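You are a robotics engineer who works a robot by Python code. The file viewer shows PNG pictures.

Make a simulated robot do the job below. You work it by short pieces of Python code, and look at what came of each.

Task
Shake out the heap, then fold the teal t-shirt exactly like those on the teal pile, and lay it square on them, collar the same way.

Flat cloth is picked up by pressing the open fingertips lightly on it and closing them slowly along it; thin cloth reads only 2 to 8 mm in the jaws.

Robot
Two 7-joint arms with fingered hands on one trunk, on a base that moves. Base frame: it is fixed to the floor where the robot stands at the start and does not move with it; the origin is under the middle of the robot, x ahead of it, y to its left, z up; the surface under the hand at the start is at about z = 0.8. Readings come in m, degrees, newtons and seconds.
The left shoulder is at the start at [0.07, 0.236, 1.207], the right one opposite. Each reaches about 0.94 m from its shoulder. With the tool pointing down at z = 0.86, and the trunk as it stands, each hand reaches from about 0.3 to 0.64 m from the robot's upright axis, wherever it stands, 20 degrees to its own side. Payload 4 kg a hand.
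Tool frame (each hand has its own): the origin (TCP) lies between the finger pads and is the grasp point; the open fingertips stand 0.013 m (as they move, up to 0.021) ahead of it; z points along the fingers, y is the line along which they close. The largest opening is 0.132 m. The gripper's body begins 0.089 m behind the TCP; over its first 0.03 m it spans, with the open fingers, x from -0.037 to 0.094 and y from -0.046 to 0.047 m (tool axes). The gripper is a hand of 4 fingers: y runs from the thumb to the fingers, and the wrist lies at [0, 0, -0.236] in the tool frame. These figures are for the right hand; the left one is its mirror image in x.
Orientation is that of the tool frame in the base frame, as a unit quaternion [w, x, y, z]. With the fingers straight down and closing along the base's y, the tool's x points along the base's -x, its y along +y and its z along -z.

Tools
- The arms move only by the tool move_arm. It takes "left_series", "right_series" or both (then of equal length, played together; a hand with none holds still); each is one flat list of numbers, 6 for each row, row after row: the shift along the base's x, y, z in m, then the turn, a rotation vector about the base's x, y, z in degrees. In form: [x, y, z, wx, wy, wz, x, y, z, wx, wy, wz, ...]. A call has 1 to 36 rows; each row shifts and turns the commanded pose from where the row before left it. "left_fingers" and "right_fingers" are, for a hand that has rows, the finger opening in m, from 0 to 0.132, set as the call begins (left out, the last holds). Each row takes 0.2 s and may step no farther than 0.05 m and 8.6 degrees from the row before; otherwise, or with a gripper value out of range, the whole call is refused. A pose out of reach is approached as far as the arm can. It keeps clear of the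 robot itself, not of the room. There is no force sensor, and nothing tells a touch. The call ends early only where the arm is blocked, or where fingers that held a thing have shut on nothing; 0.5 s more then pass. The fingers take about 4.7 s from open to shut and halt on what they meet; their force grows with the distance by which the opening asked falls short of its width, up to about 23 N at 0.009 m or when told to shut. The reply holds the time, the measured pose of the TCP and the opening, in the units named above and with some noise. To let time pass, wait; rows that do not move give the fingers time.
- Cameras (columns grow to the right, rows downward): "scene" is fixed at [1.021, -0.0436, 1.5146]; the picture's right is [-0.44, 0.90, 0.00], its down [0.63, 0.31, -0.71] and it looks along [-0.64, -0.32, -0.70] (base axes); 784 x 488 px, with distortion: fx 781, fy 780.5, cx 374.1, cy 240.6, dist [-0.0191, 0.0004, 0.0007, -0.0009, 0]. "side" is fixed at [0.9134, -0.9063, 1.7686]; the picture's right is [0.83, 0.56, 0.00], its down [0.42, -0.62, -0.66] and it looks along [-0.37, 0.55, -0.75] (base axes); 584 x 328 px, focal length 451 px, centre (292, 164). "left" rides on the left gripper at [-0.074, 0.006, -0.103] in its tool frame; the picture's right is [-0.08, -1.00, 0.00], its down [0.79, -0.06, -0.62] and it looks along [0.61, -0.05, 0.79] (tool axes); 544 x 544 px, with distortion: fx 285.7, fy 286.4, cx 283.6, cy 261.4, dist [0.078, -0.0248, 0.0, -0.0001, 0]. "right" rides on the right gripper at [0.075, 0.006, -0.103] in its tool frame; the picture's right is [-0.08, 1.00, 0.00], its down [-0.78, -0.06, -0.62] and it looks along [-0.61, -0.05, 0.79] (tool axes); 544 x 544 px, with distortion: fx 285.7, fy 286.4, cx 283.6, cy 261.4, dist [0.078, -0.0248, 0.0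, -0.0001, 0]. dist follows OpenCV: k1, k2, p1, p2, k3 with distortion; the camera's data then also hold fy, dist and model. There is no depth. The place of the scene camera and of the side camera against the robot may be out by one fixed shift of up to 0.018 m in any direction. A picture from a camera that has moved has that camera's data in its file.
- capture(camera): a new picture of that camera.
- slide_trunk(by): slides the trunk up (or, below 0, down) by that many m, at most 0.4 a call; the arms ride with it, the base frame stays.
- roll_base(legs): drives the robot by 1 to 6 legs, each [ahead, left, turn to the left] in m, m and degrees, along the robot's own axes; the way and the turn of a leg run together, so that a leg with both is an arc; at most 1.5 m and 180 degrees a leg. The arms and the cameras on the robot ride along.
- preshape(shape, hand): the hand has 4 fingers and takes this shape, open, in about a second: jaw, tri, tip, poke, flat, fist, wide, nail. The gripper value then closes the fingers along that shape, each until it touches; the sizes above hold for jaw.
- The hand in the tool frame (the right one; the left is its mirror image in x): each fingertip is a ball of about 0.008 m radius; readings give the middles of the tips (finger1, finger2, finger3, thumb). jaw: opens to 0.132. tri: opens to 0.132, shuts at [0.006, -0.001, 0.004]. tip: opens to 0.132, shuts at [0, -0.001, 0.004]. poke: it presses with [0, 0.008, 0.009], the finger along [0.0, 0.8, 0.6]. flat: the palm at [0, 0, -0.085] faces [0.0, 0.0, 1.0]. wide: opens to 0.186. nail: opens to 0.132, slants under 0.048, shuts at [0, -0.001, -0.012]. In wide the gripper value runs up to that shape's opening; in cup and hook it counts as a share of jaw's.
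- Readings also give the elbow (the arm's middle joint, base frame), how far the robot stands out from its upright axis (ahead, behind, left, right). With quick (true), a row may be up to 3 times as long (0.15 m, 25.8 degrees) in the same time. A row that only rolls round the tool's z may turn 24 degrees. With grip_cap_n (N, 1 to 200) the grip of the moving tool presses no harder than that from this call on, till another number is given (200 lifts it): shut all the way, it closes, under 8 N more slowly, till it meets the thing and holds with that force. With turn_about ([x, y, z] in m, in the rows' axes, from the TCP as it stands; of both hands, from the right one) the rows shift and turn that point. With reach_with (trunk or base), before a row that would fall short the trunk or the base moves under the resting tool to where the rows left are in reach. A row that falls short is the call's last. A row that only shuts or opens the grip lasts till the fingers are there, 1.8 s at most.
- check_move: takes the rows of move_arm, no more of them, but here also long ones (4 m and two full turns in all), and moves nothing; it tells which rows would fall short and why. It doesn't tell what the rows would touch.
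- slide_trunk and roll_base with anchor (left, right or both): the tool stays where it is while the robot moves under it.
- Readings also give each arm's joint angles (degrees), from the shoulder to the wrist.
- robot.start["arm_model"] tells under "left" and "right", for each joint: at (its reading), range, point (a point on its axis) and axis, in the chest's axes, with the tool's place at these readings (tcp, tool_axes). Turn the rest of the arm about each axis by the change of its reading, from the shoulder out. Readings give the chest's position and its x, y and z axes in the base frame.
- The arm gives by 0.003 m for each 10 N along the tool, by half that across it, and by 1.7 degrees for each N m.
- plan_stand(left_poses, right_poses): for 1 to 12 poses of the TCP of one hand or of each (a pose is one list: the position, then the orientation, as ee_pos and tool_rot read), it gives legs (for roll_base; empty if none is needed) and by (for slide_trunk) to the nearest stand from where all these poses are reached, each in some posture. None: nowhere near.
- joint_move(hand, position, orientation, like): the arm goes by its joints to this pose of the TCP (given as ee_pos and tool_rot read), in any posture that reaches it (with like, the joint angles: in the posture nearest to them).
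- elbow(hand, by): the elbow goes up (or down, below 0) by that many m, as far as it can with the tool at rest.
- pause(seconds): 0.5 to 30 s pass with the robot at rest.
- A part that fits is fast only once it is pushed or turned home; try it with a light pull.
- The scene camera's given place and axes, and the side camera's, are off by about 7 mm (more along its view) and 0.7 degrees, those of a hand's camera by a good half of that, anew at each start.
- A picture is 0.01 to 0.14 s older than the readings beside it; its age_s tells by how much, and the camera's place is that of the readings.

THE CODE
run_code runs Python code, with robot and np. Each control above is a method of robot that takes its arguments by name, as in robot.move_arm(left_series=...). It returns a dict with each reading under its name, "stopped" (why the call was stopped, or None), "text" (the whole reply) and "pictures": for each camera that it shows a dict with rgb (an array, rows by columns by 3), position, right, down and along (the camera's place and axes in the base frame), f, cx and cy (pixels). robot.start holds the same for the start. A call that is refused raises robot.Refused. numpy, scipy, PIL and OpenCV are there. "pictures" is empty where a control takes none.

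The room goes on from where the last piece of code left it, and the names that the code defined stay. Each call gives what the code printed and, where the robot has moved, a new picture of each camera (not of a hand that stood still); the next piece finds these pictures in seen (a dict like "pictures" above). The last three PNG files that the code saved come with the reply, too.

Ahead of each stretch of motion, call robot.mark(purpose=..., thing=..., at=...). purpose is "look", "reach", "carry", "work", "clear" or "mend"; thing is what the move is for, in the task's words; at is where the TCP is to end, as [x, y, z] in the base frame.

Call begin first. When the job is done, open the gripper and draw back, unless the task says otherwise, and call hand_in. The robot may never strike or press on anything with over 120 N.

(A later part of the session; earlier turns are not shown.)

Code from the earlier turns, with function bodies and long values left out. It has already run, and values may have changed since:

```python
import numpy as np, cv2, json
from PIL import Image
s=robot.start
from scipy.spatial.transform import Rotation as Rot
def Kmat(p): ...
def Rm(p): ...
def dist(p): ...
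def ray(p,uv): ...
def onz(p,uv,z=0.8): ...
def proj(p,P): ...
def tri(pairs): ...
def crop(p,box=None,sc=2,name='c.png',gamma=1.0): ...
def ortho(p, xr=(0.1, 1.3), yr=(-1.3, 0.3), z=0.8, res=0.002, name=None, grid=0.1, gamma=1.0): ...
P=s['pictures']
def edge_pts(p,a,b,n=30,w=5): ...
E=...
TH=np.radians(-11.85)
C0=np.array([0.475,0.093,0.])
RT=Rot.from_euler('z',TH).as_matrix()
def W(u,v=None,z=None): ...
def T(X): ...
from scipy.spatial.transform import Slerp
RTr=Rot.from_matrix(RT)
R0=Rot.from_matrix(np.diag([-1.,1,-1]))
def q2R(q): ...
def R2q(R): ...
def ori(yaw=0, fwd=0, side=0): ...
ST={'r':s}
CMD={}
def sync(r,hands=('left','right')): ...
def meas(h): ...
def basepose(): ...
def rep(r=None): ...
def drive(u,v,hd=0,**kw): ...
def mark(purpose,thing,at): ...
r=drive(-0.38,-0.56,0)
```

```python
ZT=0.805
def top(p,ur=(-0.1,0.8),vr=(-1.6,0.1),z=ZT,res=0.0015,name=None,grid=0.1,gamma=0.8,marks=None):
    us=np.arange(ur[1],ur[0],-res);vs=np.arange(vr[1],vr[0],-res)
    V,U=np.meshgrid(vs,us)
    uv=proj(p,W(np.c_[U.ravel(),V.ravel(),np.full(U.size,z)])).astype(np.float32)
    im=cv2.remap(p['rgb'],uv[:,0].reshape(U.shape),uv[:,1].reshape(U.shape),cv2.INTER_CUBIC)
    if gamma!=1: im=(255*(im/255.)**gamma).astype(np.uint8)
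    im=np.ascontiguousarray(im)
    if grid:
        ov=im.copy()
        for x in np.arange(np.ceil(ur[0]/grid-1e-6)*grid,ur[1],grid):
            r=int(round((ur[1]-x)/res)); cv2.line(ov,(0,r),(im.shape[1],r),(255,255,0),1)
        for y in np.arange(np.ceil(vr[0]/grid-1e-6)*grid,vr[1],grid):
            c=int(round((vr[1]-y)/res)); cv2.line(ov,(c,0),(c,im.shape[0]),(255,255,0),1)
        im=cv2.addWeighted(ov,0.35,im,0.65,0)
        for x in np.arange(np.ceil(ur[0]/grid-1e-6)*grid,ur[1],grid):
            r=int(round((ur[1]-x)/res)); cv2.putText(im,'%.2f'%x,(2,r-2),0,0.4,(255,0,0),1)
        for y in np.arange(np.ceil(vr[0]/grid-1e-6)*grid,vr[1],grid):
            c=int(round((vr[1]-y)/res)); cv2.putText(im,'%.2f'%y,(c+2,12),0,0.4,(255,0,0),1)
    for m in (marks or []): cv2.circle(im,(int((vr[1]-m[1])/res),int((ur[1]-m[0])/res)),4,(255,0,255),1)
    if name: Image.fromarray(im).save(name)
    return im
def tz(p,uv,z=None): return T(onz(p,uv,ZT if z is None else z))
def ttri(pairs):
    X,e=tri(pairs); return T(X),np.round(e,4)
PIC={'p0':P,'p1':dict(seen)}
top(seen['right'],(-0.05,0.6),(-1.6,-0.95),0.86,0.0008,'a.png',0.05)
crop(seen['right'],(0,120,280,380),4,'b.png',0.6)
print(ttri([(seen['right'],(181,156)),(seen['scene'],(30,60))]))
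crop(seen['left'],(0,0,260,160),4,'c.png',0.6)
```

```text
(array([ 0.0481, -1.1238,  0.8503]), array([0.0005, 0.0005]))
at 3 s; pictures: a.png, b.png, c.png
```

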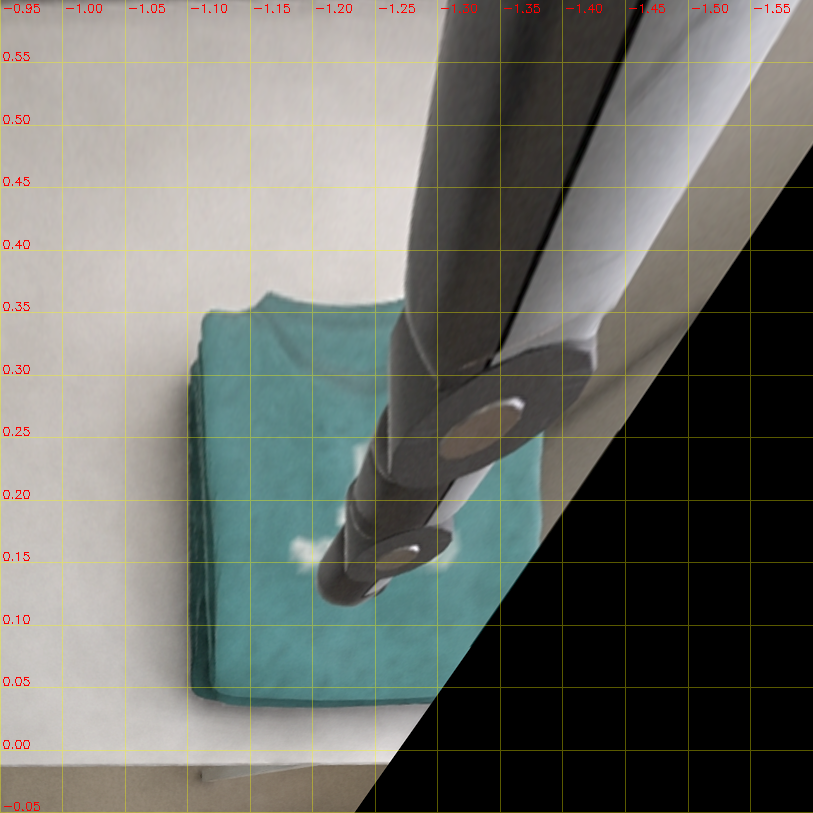

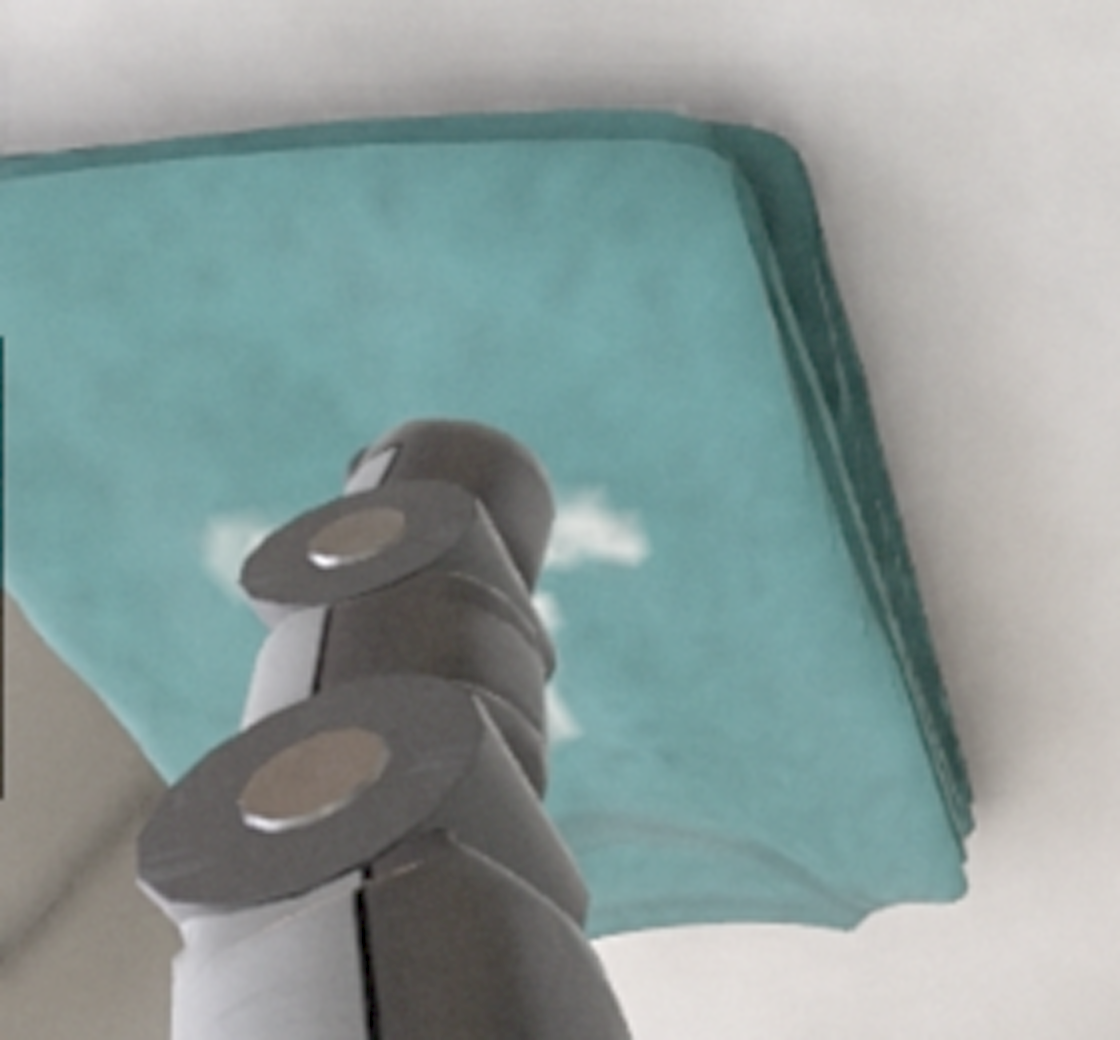

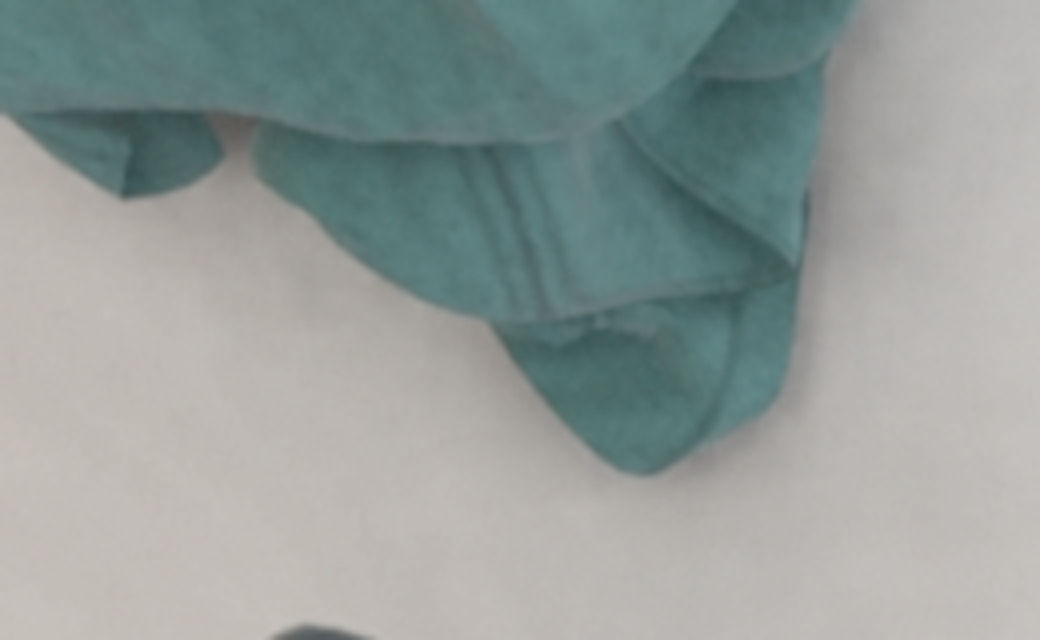

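```python
from scipy.interpolate import PchipInterpolator
from scipy.spatial.transform import RotationSpline
def mkrows(paths,step=0.045,rstep=8.0,ease=True,n=None,smooth=True):
    # paths: hand -> list of (pos,R) waypoints in table frame (same count for each hand)
    K=len(next(iter(paths.values())))
    full={h:[CMD[h]]+[(np.array(p,float),R) for p,R in w] for h,w in paths.items()}
    seg=np.array([max(max(np.linalg.norm(f[i+1][0]-f[i][0])/step,np.degrees((f[i+1][1]*f[i][1].inv()).magnitude())/rstep) for f in full.values()) for i in range(K)])+1e-6
    t=np.r_[0,np.cumsum(seg)]
    N=n or max(1,int(np.ceil(t[-1]*(1.1 if ease else 1))))
    while True:
        x=np.linspace(0,1,N+1)
        if ease and N>3:
            w=np.ones(N); w[0]=w[-1]=0.5
            if N>7: w[1]=w[-2]=0.85; w[0]=w[-1]=0.4
            x=np.r_[0,np.cumsum(w)]/w.sum()
        tt=np.clip(x*t[-1],0,t[-1]); out={}; ok=True
        for h,f in full.items():
            pp=np.array([a for a,_ in f])
            pos=PchipInterpolator(t,pp)(tt) if (smooth and K>1) else np.array([np.interp(tt,t,pp[:,k]) for k in range(3)]).T
            Rs=Slerp(t,Rot.concatenate([b for _,b in f]))(tt)
            d=np.diff(pos,axis=0)@RT.T; w_=np.degrees((Rs[1:]*Rs[:-1].inv()).as_rotvec())@RT.T
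            if np.linalg.norm(d,axis=1).max()>min(step*1.1,0.0495 if step<=0.05 else 0.149) or np.linalg.norm(w_,axis=1).max()>min(rstep*1.07,8.55 if rstep<=8.6 else 25.5): ok=False
            out[h]=np.c_[d,w_]
        if ok: return out
        N+=1
def chk(L=None,R=None,**kw):
    paths={h:w for h,w in (('left',L),('right',R)) if w}
    rows=mkrows(paths,**kw); N=len(next(iter(rows.values())))
    if N>36:
        k=int(np.ceil(N/36)); 
        for h in rows:
            a=rows[h]; o=[]
            for i in range(0,N,k):
                b=a[i:i+k]; Rr=Rot.identity()
                for x in b: Rr=Rot.from_rotvec(x[3:],degrees=True)*Rr
                o.append(np.r_[b[:,:3].sum(0),Rr.as_rotvec(degrees=True)])
            rows[h]=np.array(o)
    r=robot.check_move(**{h+'_series':[float(x) for x in a.ravel()] for h,a in rows.items()}); print(N,'rows:',r['text']); return r
def play(rows,lf=None,rf=None,**kw):
    N=len(next(iter(rows.values()))); nb=int(np.ceil(N/36)); cut=np.linspace(0,N,nb+1).astype(int)
    for i in range(nb):
        a={h+'_series':[float(x) for x in v[cut[i]:cut[i+1]].ravel()] for h,v in rows.items()}
        if lf is not None: a['left_fingers']=lf
        if rf is not None: a['right_fingers']=rf
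        r=robot.move_arm(**a,**kw); ST['r']=r
        for h,v in rows.items():
            p,R=CMD[h]
            for x in v[cut[i]:cut[i+1]]:
                p=p+x[:3]@RT; R=Rot.from_rotvec(x[3:]@RT,degrees=True)*R
            CMD[h]=(p,R)
        if r['stopped']:
            print('STOPPED',r['stopped']); sync(r); return r
    return r
def go(L=None,R=None,lf=None,rf=None,show=True,mk={},**kw):
    paths={h:w for h,w in (('left',L),('right',R)) if w}
    r=play(mkrows(paths,**mk),lf,rf,**kw)
    for h in paths:
        e=meas(h)[0]-CMD[h][0]
        if np.linalg.norm(e)>0.004: print(h,'off by',e)
    if show: rep()
    return r
def campose(h,p,R):
    sg=1 if h=='right' else -1
    base=P[h]; Rw=q2R(s[h+'_tool_rot']); pw=np.array(s[h+'_ee_pos'])
    Rn=RTr*R; c=dict(base)
    c['position']=W(p)+Rn.apply(Rw.inv().apply(base['position']-pw))
    for k in ('right','down','along'): c[k]=Rn.apply(Rw.inv().apply(base[k]))
    return c
print(ttri([(P['right'],(360,201)),(PIC['p1']['left'],(137,79.5))]))
print(ttri([(P['right'],(362,158.5)),(PIC['p1']['left'],(161,119)),(P['scene'],(350,287))]))
pile=[(u,v,z) for z in (0.805,0.855) for u in (0.04,0.36) for v in (-1.115,-1.385)]
pR=(np.array([0.17,-1.0,0.99]),ori(-80,0,-25))
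c=campose('right',*pR); print(T(c['position'])); print(proj(c,W(np.array(pile))).round())
chk(R=[pR])
```

```text
(array([ 0.1311, -0.4343,  0.8162]), array([0.003, 0.003]))
(array([ 0.0852, -0.4423,  0.8022]), array([0.0046, 0.0091, 0.0083]))
[ 0.1626 -0.8887  1.0509]
[[157. 140.]
 [202. 259.]
 [452. 169.]
 [367. 271.]
 [145. 177.]
 [197. 283.]
 [463. 205.]
 [369. 295.]]
12 rows: every row is in reach
right fingertips at the last pose, as now bent (base frame): [[0.509, -0.903, 0.971], [0.509, -0.924, 0.981], [0.508, -0.945, 0.991], [0.36, -0.916, 0.993]]
at 3 s; pictures: scene, side
```

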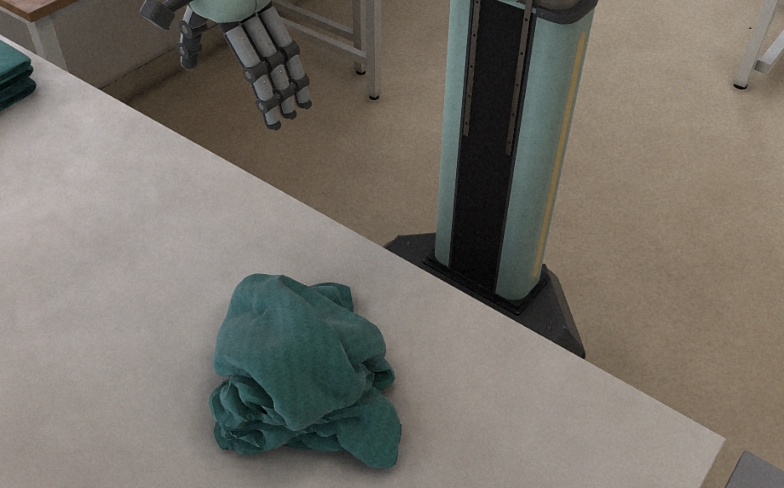

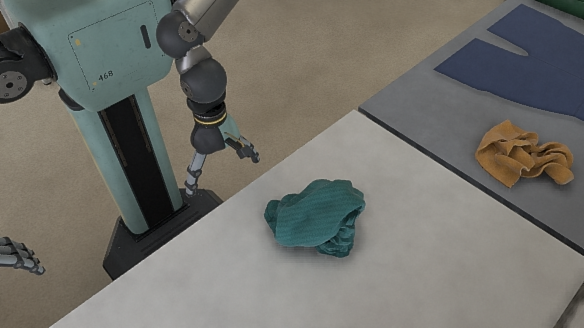

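```python
pR=(np.array([0.2,-1.0,0.98]),ori(-88,0,-30))
c=campose('right',*pR); print(T(c['position'])); print(proj(c,W(np.array(pile))).round())
Lw=[([0.10,-0.51,1.02],ori(90)),([0.10,-0.44,0.96],ori(179))]
Rw=[([0.13,-1.01,1.02],ori(-45,0,-15)),pR]
r=chk(Lw,Rw)
if 'every row is in reach' in r['text']:
    mark('look','the teal pile',pR[0]); go(Lw,Rw)
```

```text
[ 0.2032 -0.8835  1.0308]
[[129. 147.]
 [206. 253.]
 [444. 133.]
 [373. 247.]
 [121. 188.]
 [204. 277.]
 [455. 174.]
 [377. 272.]]
25 rows: right hand would fall short: row 24 (row 24: joint 2, 5 at its end (1 is at the shoulder); short by 0.004 m and 2.0 degrees; another posture of the arm reaches the last pose; with reach_with the robot looks for a place from which the rows are in reach)
left fingertips at the last pose, as now bent (base frame): [[0.443, -0.423, 0.956], [0.466, -0.428, 0.956], [0.488, -0.433, 0.956], [0.499, -0.282, 0.957]]
right fingertips at the last pose, as now bent (base frame): [[0.54, -0.92, 0.964], [0.537, -0.94, 0.976], [0.534, -0.96, 0.987], [0.39, -0.913, 0.979]]
at 3 s; pictures: scene, side
```

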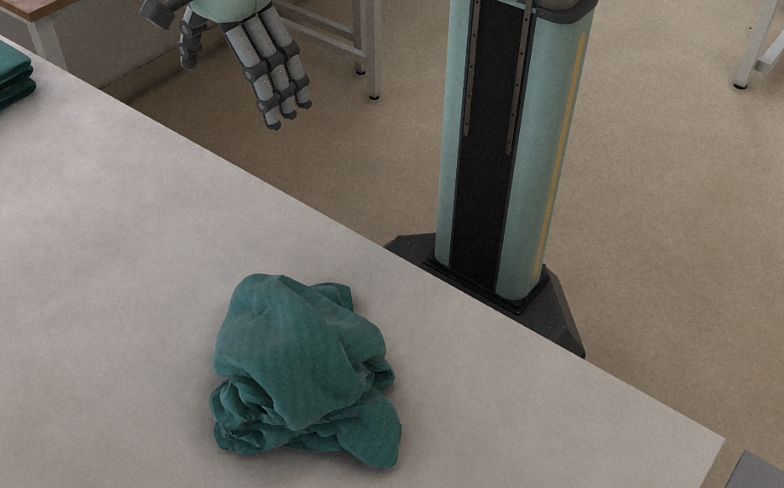

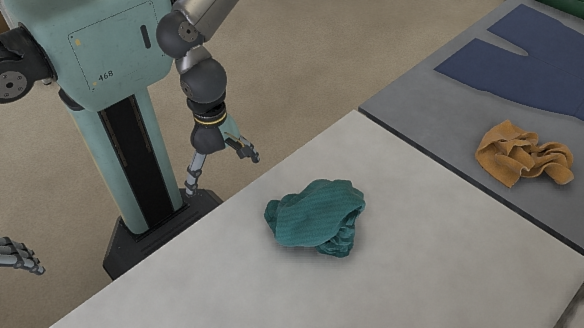

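```python
pR=(np.array([0.21,-1.01,0.98]),ori(-88,8,-28))
c=campose('right',*pR); print(T(c['position'])); print(proj(c,W(np.array(pile))).round())
Rw=[([0.13,-1.01,1.02],ori(-45,4,-14)),pR]
r=chk(Lw,Rw)
if 'every row is in reach' in r['text']:
    mark('look','the teal pile',pR[0]); go(Lw,Rw)
```

```text
[ 0.1989 -0.8956  1.0344]
[[ 75. 156.]
 [172. 268.]
 [399. 130.]
 [342. 248.]
 [ 67. 200.]
 [171. 294.]
 [414. 168.]
 [348. 272.]]
25 rows: every row is in reach
left fingertips at the last pose, as now bent (base frame): [[0.443, -0.423, 0.956], [0.466, -0.428, 0.956], [0.488, -0.433, 0.956], [0.499, -0.282, 0.957]]
right fingertips at the last pose, as now bent (base frame): [[0.549, -0.927, 0.974], [0.546, -0.947, 0.985], [0.542, -0.967, 0.996], [0.398, -0.93, 0.97]]
t 9.2 stopped None base (array([-0.3762, -0.5594]), np.float64(-0.34999999999999964)) chest z 1.2063
left [ 0.0992 -0.438   0.9617] z [-0.  0. -1.] y [-0.02 -1.   -0.  ] open 0.1317 q [119.9, 28.4, -115.7, 113.8, -69.9, 19.5, 82.2] elb [-0.02 -0.19  1.35]
right [ 0.2089 -1.0077  0.9816] z [ 0.14 -0.47 -0.87] y [0.99 0.09 0.11] open 0.1317 q [-49.8, 146.3, 32.6, 94.9, -72.1, 5.4, 134.2] elb [-0.07 -0.98  1.38]
at 9 s; pictures: scene, right, left, side
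```

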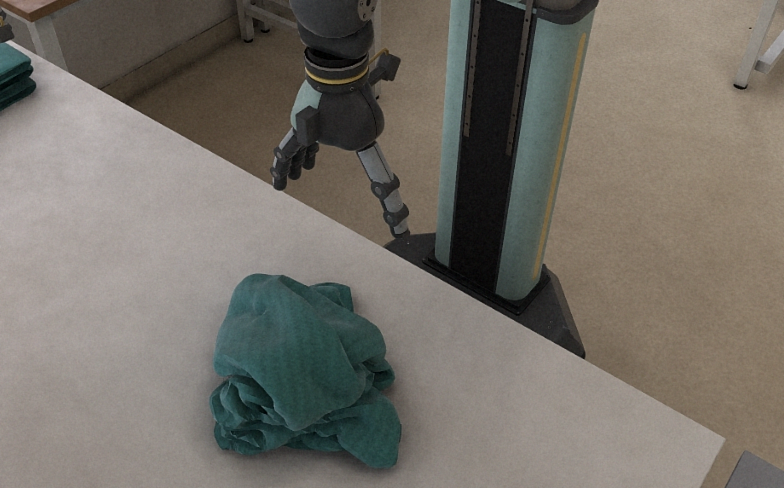

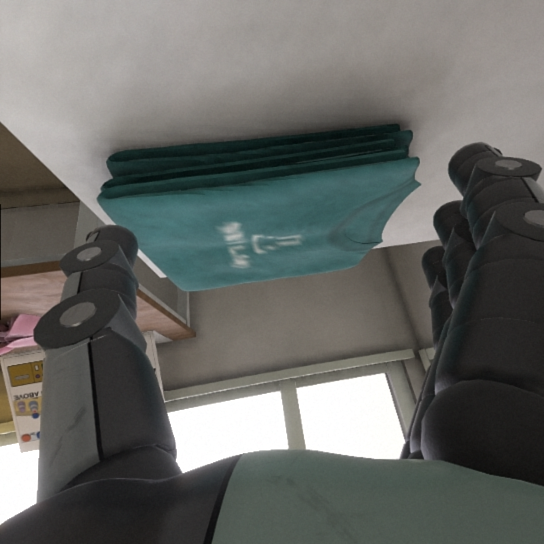

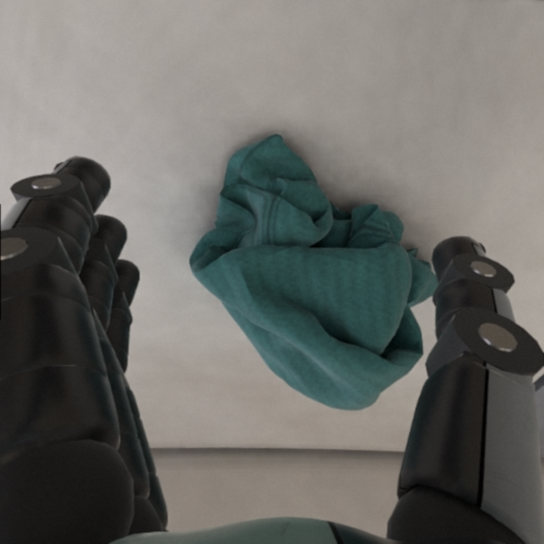

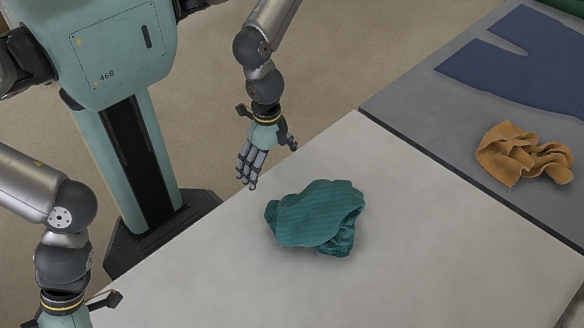

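```python
def cap(cam,n=1):
    ims=[]
    for i in range(n):
        r=robot.capture(camera=cam); p=dict(r['pictures'][cam]); ims.append(p['rgb'].astype(np.float32))
    p['rgb']=np.mean(ims,0).round().astype(np.uint8); return p
PIC['p2']=dict(seen)
pr=cap('right',5); PIC['p2']['right']=pr
im=pr['rgb'][105:305,85:435][::-1,::-1]
im=cv2.resize(im,None,fx=4,fy=4,interpolation=cv2.INTER_CUBIC); im=(255*np.clip(im/160.,0,1)**0.6).astype(np.uint8); Image.fromarray(im).save('a.png')
top(pr,(-0.05,0.45),(-1.5,-1.0),0.852,0.0006,'b.png',0.05)
crop(seen['left'],(180,120,445,420),3.5,'c.png',0.65)
```

```text
at 9 s; pictures: a.png, b.png, c.png
```

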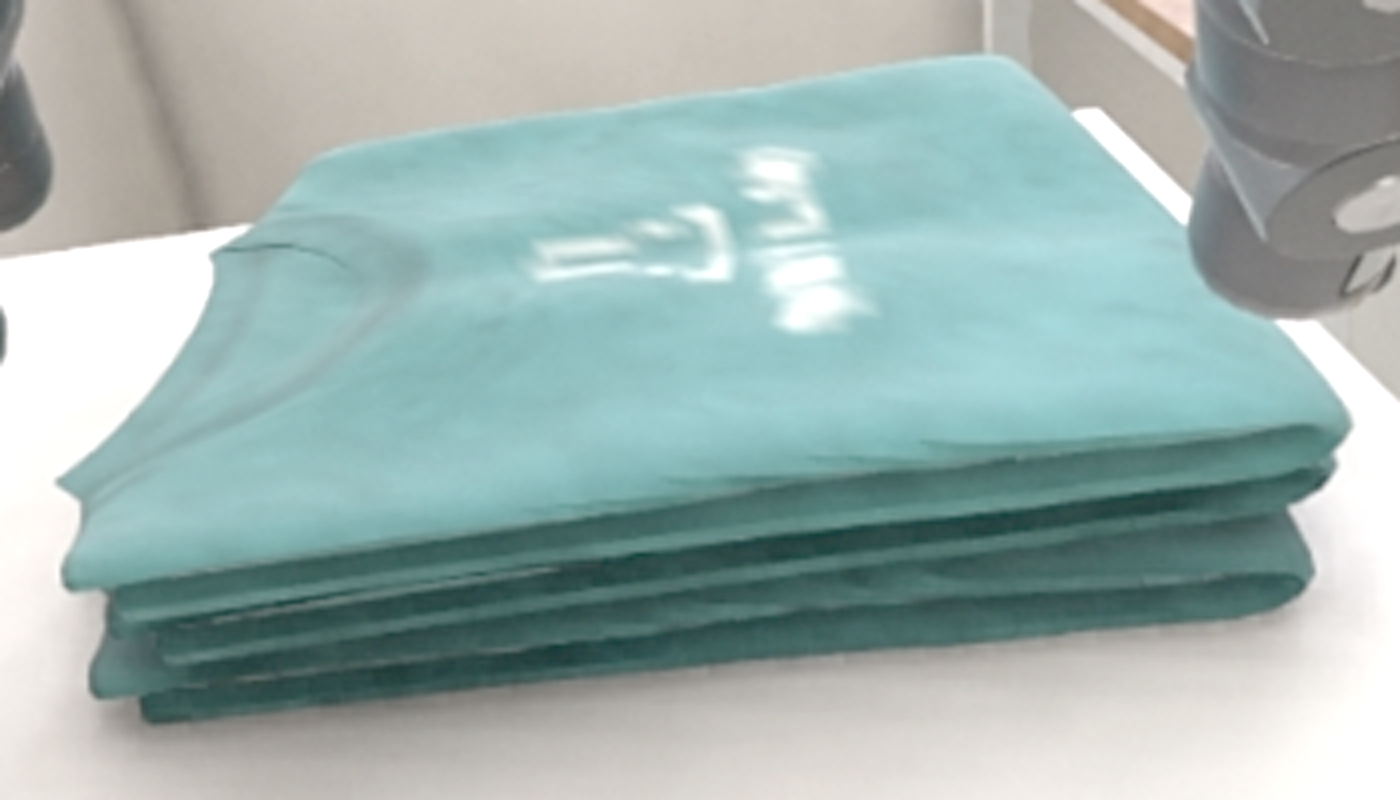

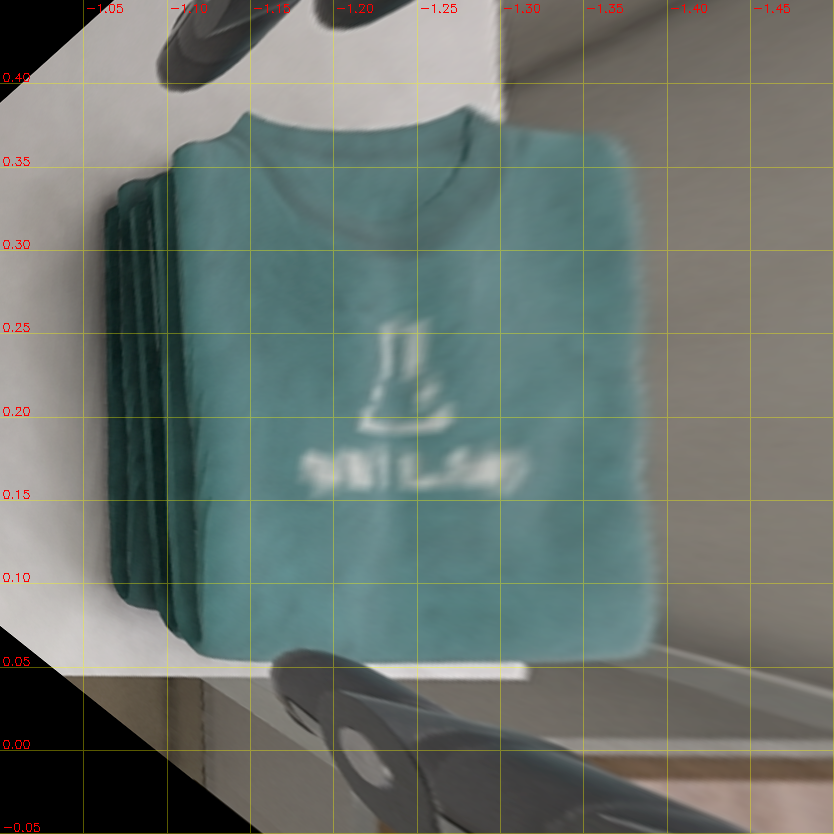

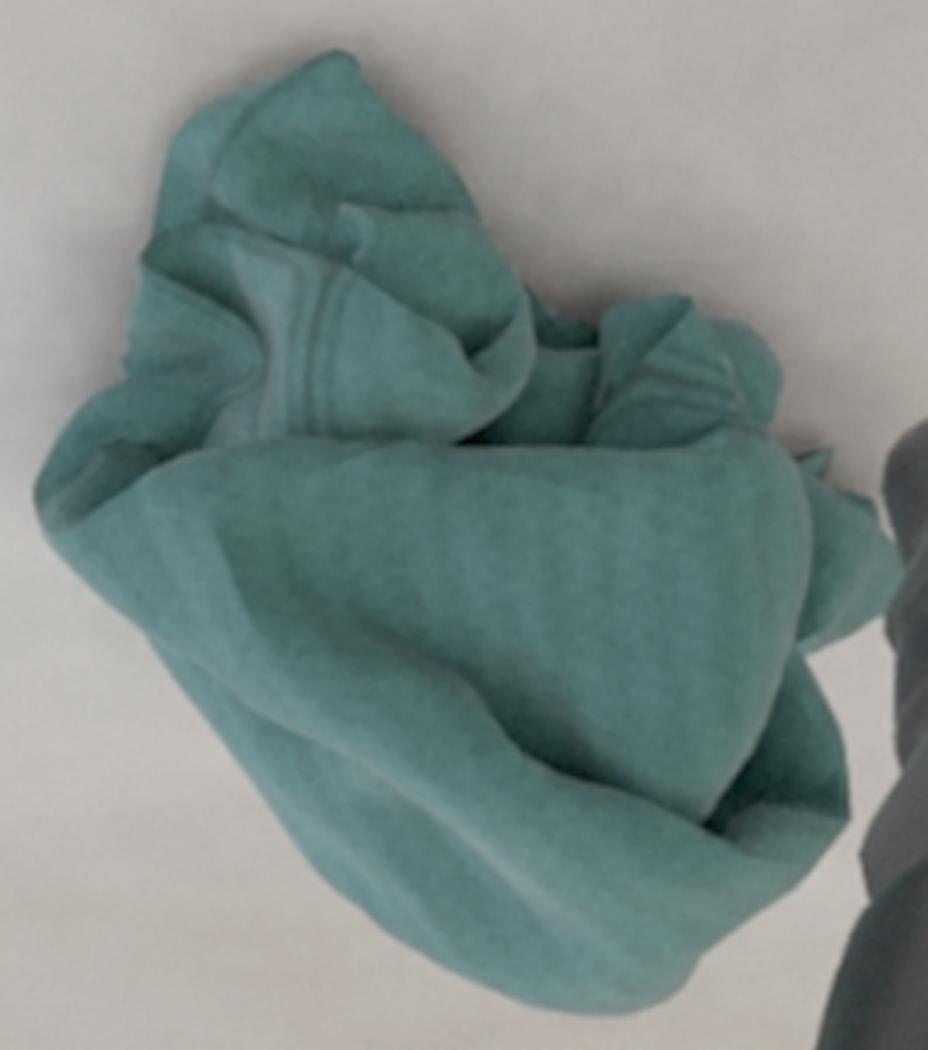

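```python
l2=PIC['p2']['left']; l1=PIC['p1']['left']; r1=PIC['p1']['right']
print('corner',ttri([(P['right'],(360,201)),(l1,(137,79.5)),(l2,(278.6,195.7))]), ttri([(l1,(137,79.5)),(l2,(278.6,195.7))]))
print('tip',ttri([(P['right'],(362,158.5)),(l1,(161,119)),(l2,(277,134))]))
def a2p(x,y): return (434-(x/4-0.375),304-(y/4-0.375))
print('collar L',ttri([(pr,a2p(57,483)),(r1,(213,352))]))
print('shoulder L',ttri([(pr,a2p(63,575)),(r1,(241,344))]))
print('near L',ttri([(pr,a2p(1350,425)),(r1,(181,156)),(P['scene'],(30,60))]))
print('bottom near',ttri([(pr,a2p(1305,595)),(r1,(197,155)),(P['scene'],(35,88))]))
print('print',ttri([(pr,a2p(815,332)),(r1,(162,255))]))
for z in (0.795,0.8,0.805,0.81):
    print(z,tz(pr,[a2p(1095,110),a2p(1195,215),a2p(1325,322),(0,122),a2p(0,258),a2p(245,224)],z).round(3).tolist())
```

```text
corner (array([ 0.1319, -0.4387,  0.8272]), array([0.0061, 0.0031, 0.0045])) (array([ 0.1336, -0.4394,  0.8347]), array([0.0007, 0.0007]))
tip (array([ 0.091 , -0.4418,  0.7928]), array([0.0054, 0.0037, 0.0042]))
collar L (array([ 0.4052, -1.1778,  0.8302]), array([0.0011, 0.0011]))
shoulder L (array([ 0.3693, -1.1183,  0.8447]), array([0.0001, 0.0001]))
near L (array([ 0.0499, -1.126 ,  0.847 ]), array([0.0038, 0.0007, 0.0036]))
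bottom near (array([ 0.0608, -1.1208,  0.8028]), array([0.003 , 0.0022, 0.0038]))
print (array([ 0.1697, -1.1865,  0.8483]), array([0.0011, 0.0011]))
0.795 [[-0.003, -1.443, 0.795], [-0.0, -1.326, 0.795], [-0.006, -1.242, 0.795], [-0.003, -1.083, 0.795], [0.565, -1.424, 0.795], [0.436, -1.429, 0.795]]
0.8 [[0.001, -1.432, 0.8], [0.004, -1.317, 0.8], [-0.002, -1.235, 0.8], [0.001, -1.079, 0.8], [0.557, -1.413, 0.8], [0.431, -1.418, 0.8]]
0.805 [[0.005, -1.421, 0.805], [0.008, -1.308, 0.805], [0.002, -1.228, 0.805], [0.005, -1.075, 0.805], [0.55, -1.402, 0.805], [0.426, -1.407, 0.805]]
0.81 [[0.009, -1.409, 0.81], [0.012, -1.299, 0.81], [0.006, -1.221, 0.81], [0.01, -1.071, 0.81], [0.542, -1.391, 0.81], [0.421, -1.396, 0.81]]
at 9 s; pictures: none, as the robot has not moved
```

```python
ZT=0.80
Lw=[([0.12,-0.439,0.90],ori(179)),([0.133,-0.439,0.832],ori(179))]
Rw=[([0.15,-0.97,1.04],ori(-10,5,5)),([0.08,-0.88,1.08],ori(70,10,50))]
r=chk(Lw,Rw)
if 'every row is in reach' in r['text']:
    mark('reach','the heap',Lw[-1][0]); r=go(Lw,Rw,lf=0.065); print(r['left_fingertips'])
```

```text
23 rows: every row is in reach
left fingertips at the last pose, as now bent (base frame): [[0.476, -0.429, 0.828], [0.498, -0.434, 0.828], [0.521, -0.439, 0.828], [0.531, -0.288, 0.829]]
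right fingertips at the last pose, as now bent (base frame): [[0.302, -0.751, 1.072], [0.312, -0.74, 1.09], [0.322, -0.729, 1.107], [0.436, -0.819, 1.067]]
t 14.8 stopped None base (array([-0.3762, -0.5594]), np.float64(-0.34999999999999964)) chest z 1.2058
left [ 0.1326 -0.4372  0.8334] z [-0.  0. -1.] y [-0.02 -1.   -0.  ] open 0.0648 q [105.4, 24.1, -122.6, 102.6, -61.6, 8.1, 75.9] elb [ 0.01 -0.21  1.28]
right [ 0.0792 -0.878   1.0814] z [ 0.17  0.76 -0.63] y [-0.92  0.35  0.16] open 0.1317 q [-0.4, 94.9, 12.4, 111.9, -59.5, 46.9, -23.5] elb [-0.28 -1.14  1.24]
[[-0.0235, 0.0397, 0.0055], [0.0005, 0.0404, 0.0053], [0.023, 0.04, 0.0053], [0.0002, -0.043, 0.0028]]
at 15 s; pictures: scene, right, left, side
```

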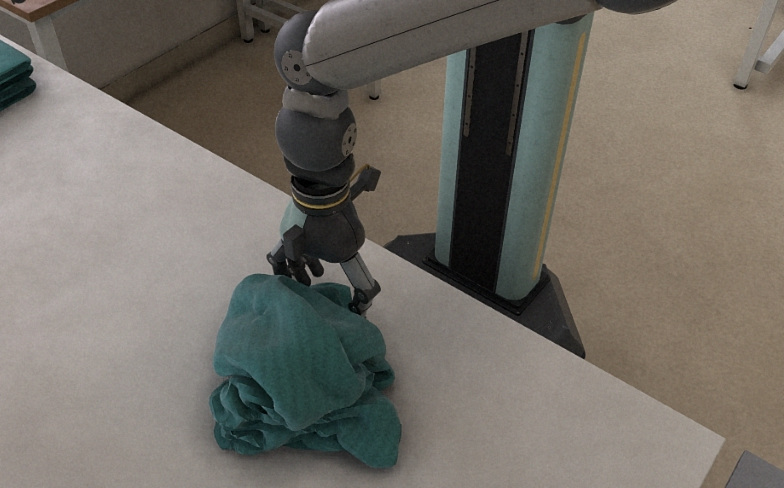

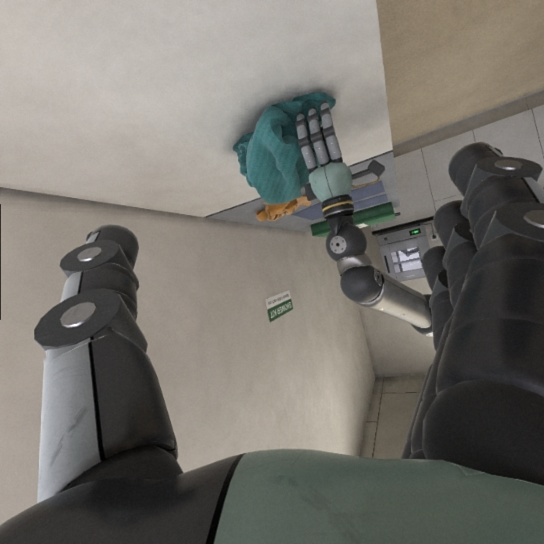

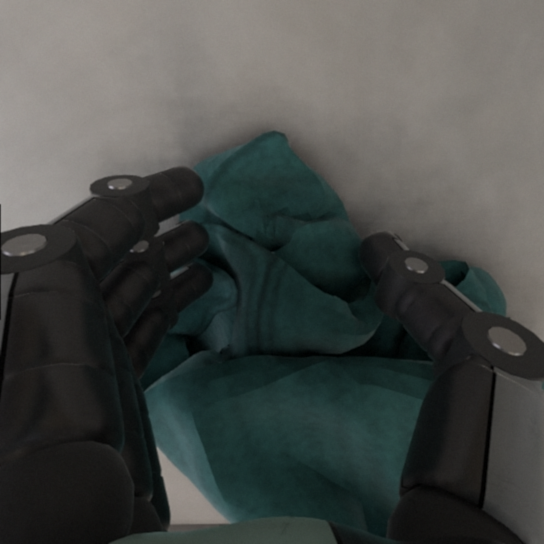

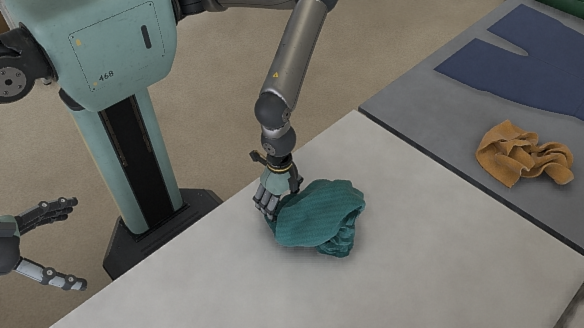

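```python
def hold(hs,n=1): return {h:np.zeros((n,6)) for h in hs}
def grip(lf=None,rf=None,n=2,**kw):
    hs=[h for h,f in (('left',lf),('right',rf)) if f is not None]
    r=play(hold(hs,n),lf,rf,**kw); 
    for h in hs: print(h,'open',r[h+'_opening'],r[h+'_fingertips'],'dz',(meas(h)[0]-CMD[h][0]))
    print('t',r['clock']); return r
go(L=[([0.133,-0.439,0.822],ori(179))],show=False)
r=grip(lf=0.0,n=1); print(r['text'][:300])
```

```text
left open 0.0 [[-0.023, -0.0105, -0.0009], [0.0002, 0.0104, 0.0083], [0.0233, -0.0042, 0.0021], [0.0001, -0.0068, 0.0025]] dz [-0.0005  0.0016  0.0009]
t 19.1
clock: 19.1
left_ee_pos: [0.5149, -0.3623, 0.8229]
left_tool_rot: [-0.002, 0.994, -0.112, -0.001]
left_opening: 0.0
left_shape: jaw
left_fingertips: [[-0.023, -0.0105, -0.0009], [0.0002, 0.0104, 0.0083], [0.0233, -0.0042, 0.0021], [0.0001, -0.0068, 0.0025]]
left_joint angles: [104.9, 23.4, -124.2, 1
at 19 s; pictures: scene, left, side
```

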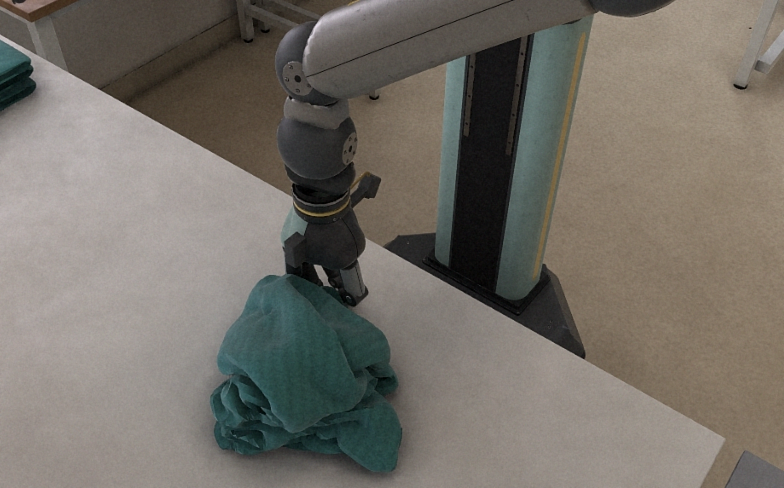

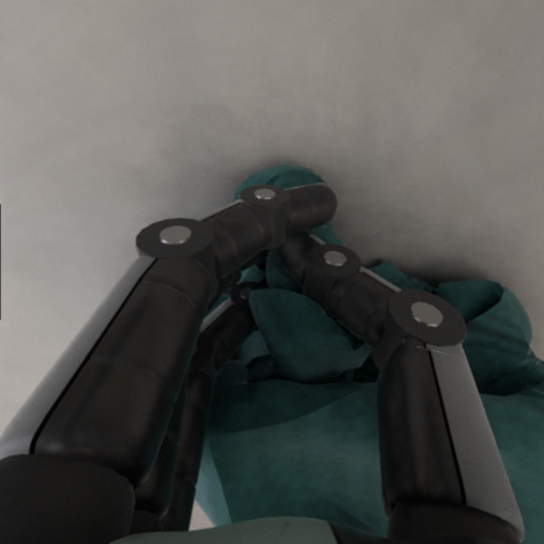

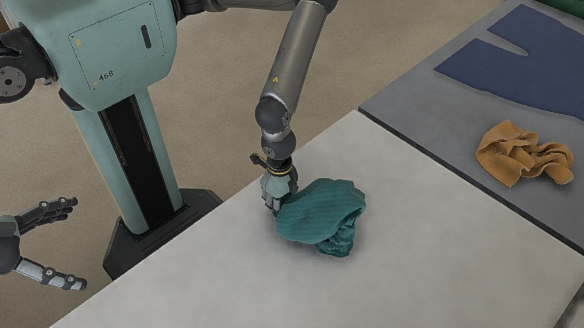

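```python
Lw=[([0.135,-0.435,0.92],ori(179,3)),([0.17,-0.42,1.12],ori(179,25))]
mark('work','the heap',Lw[-1][0]); r=go(Lw,mk=dict(step=0.035)); print(r['left_fingertips'])
pr=cap('right'); crop(pr,(120,0,450,330),3,'a.png',0.7)
```

```text
t 22.4 stopped None base (array([-0.3762, -0.5594]), np.float64(-0.34999999999999964)) chest z 1.2062
left [ 0.1687 -0.4185  1.121 ] z [ 0.42  0.   -0.91] y [-0.02 -1.   -0.01] open 0.0 q [139.9, 32.5, -115.0, 116.5, -71.0, 13.8, 80.9] elb [-0.1  -0.16  1.43]
right [ 0.0787 -0.8781  1.0811] z [ 0.17  0.76 -0.63] y [-0.92  0.35  0.16] open 0.1317 q [-0.2, 94.7, 12.3, 111.9, -59.7, 46.8, -23.7] elb [-0.28 -1.14  1.24]
[[-0.023, -0.0105, -0.0009], [0.0002, 0.0104, 0.0083], [0.0228, -0.0072, 0.001], [-0.0006, -0.0062, 0.0009]]
at 23 s; pictures: scene, left, side, a.png
```

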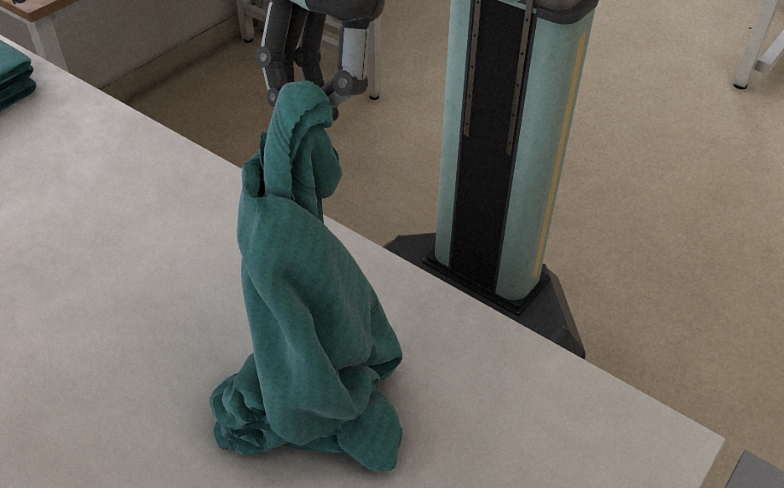

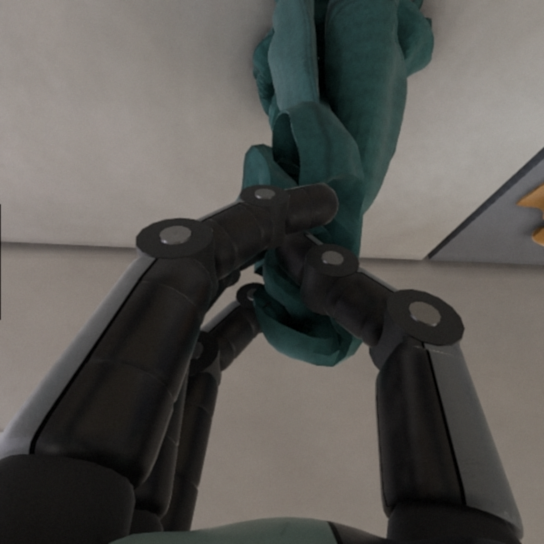

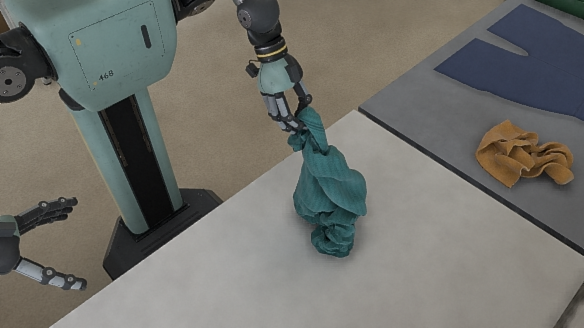

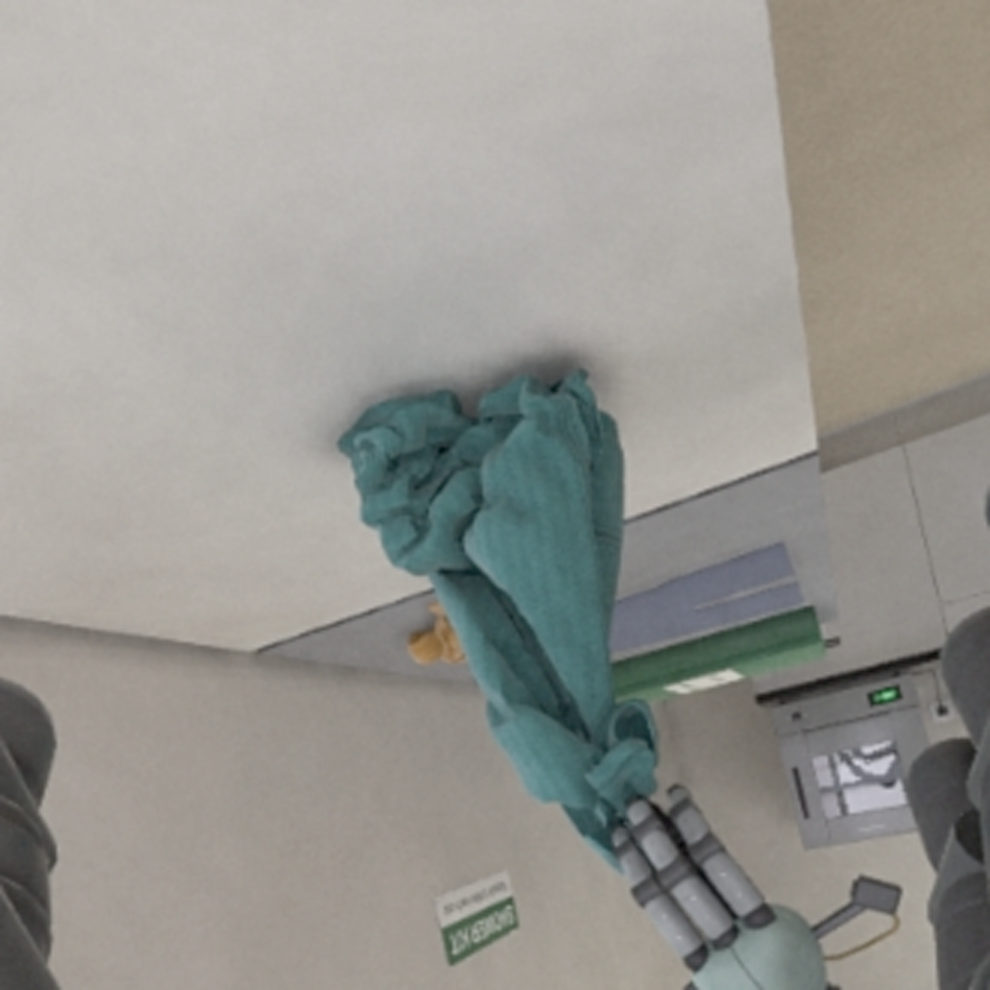

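```python
Lw=[([0.2,-0.41,1.4],ori(179,60)),([0.2,-0.41,1.68],ori(179,85))]
Rw=[([0.08,-0.89,1.08],ori(72,10,56)),([0.08,-0.9,1.08],ori(75,10,65))]
r=chk(Lw,Rw)
if 'every row is in reach' in r['text']:
    mark('work','the heap',Lw[-1][0]); r=go(Lw,Rw); print(r['left_fingertips'])
```

```text
14 rows: every row is in reach
left fingertips at the last pose, as now bent (base frame): [[0.586, -0.336, 1.658], [0.592, -0.359, 1.68], [0.591, -0.341, 1.704], [0.588, -0.342, 1.681]]
right fingertips at the last pose, as now bent (base frame): [[0.297, -0.772, 1.071], [0.305, -0.765, 1.091], [0.312, -0.758, 1.112], [0.435, -0.833, 1.067]]
t 25.9 stopped None base (array([-0.3762, -0.5594]), np.float64(-0.34999999999999964)) chest z 1.207
left [ 0.1994 -0.4078  1.6812] z [ 1.   -0.   -0.09] y [-0.   -1.   -0.02] open 0.0 q [167.9, 22.8, -106.1, 72.8, -70.4, -1.0, 49.8] elb [-0.23 -0.22  1.53]
right [ 0.0796 -0.8978  1.0811] z [ 0.18  0.89 -0.41] y [-0.95  0.26  0.16] open 0.1317 q [-1.0, 82.8, 15.0, 102.9, -67.7, 53.6, -38.1] elb [-0.28 -1.14  1.17]
[[-0.023, -0.0105, -0.0009], [0.0006, 0.01, 0.0081], [0.0228, -0.0072, 0.001], [0.0003, -0.0054, 0.001]]
at 26 s; pictures: scene, right, left, side
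```

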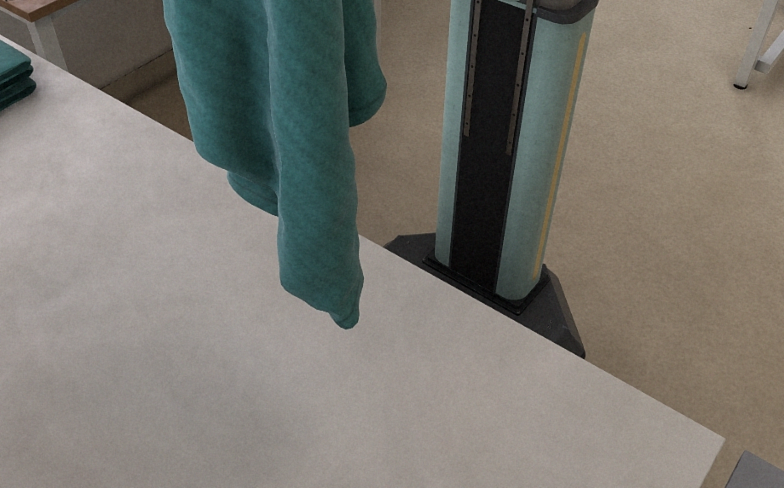

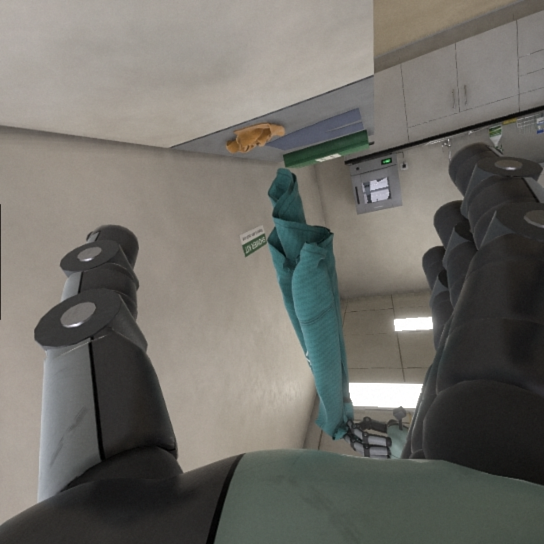

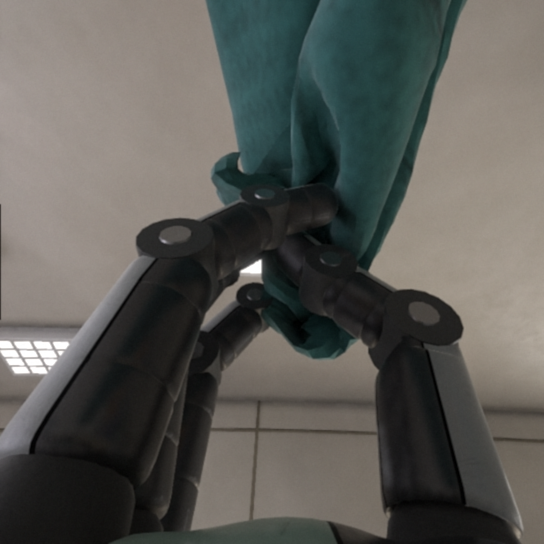

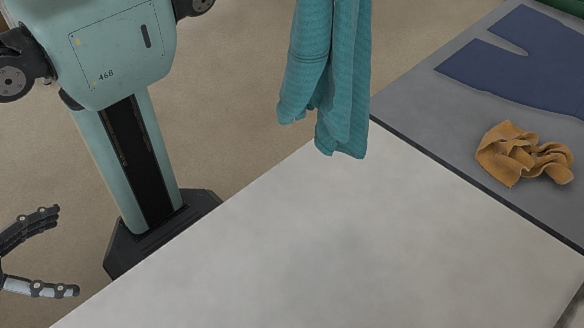

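```python
def shake(hs,vec,n=3):
    v=RT@np.array(vec,float); a=[]
    for i in range(n): a+= [np.r_[v,0,0,0],np.zeros(6),np.r_[-v,0,0,0],np.zeros(6)]
    return play({h:np.array(a) for h in hs},quick=True)
mark('work','the heap',CMD['left'][0])
r=shake(['left'],[0,-0.05,-0.09],3); rep(); print(r['left_fingertips'])
ST['r']=robot.pause(seconds=1.0)
pr=cap('right',3); ps=cap('scene'); pd=cap('side',3)
def cropr(p,box,sc,name,g=0.65):
    im=p['rgb'][box[1]:box[3],box[0]:box[2]][::-1,::-1]
    im=cv2.resize(im,None,fx=sc,fy=sc,interpolation=cv2.INTER_CUBIC); Image.fromarray((255*(im/255.)**g).astype(np.uint8)).save(name)
cropr(pr,(230,150,400,460),4,'a.png'); crop(pd,(250,0,400,180),5,'b.png',0.7); crop(ps,(140,0,420,360),2.5,'c.png',0.65)
```

```text
t 29.2 stopped None base (array([-0.3761, -0.5595]), np.float64(-0.34999999999999964)) chest z 1.2068
left [ 0.1987 -0.4083  1.6808] z [ 1.    0.   -0.09] y [ 0.   -1.   -0.02] open 0.0 q [163.8, 23.6, -98.2, 71.4, -75.0, -6.1, 46.9] elb [-0.21 -0.22  1.52]
right [ 0.0789 -0.8984  1.0812] z [ 0.18  0.89 -0.41] y [-0.95  0.26  0.16] open 0.1317 q [-1.0, 82.6, 15.4, 103.0, -68.1, 53.4, -38.1] elb [-0.28 -1.14  1.17]
[[-0.023, -0.0105, -0.0009], [0.0006, 0.01, 0.0081], [0.0238, -0.0082, 0.0004], [-0.0005, -0.0034, 0.0008]]
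at 31 s; pictures: scene, side, a.png, b.png, c.png
```

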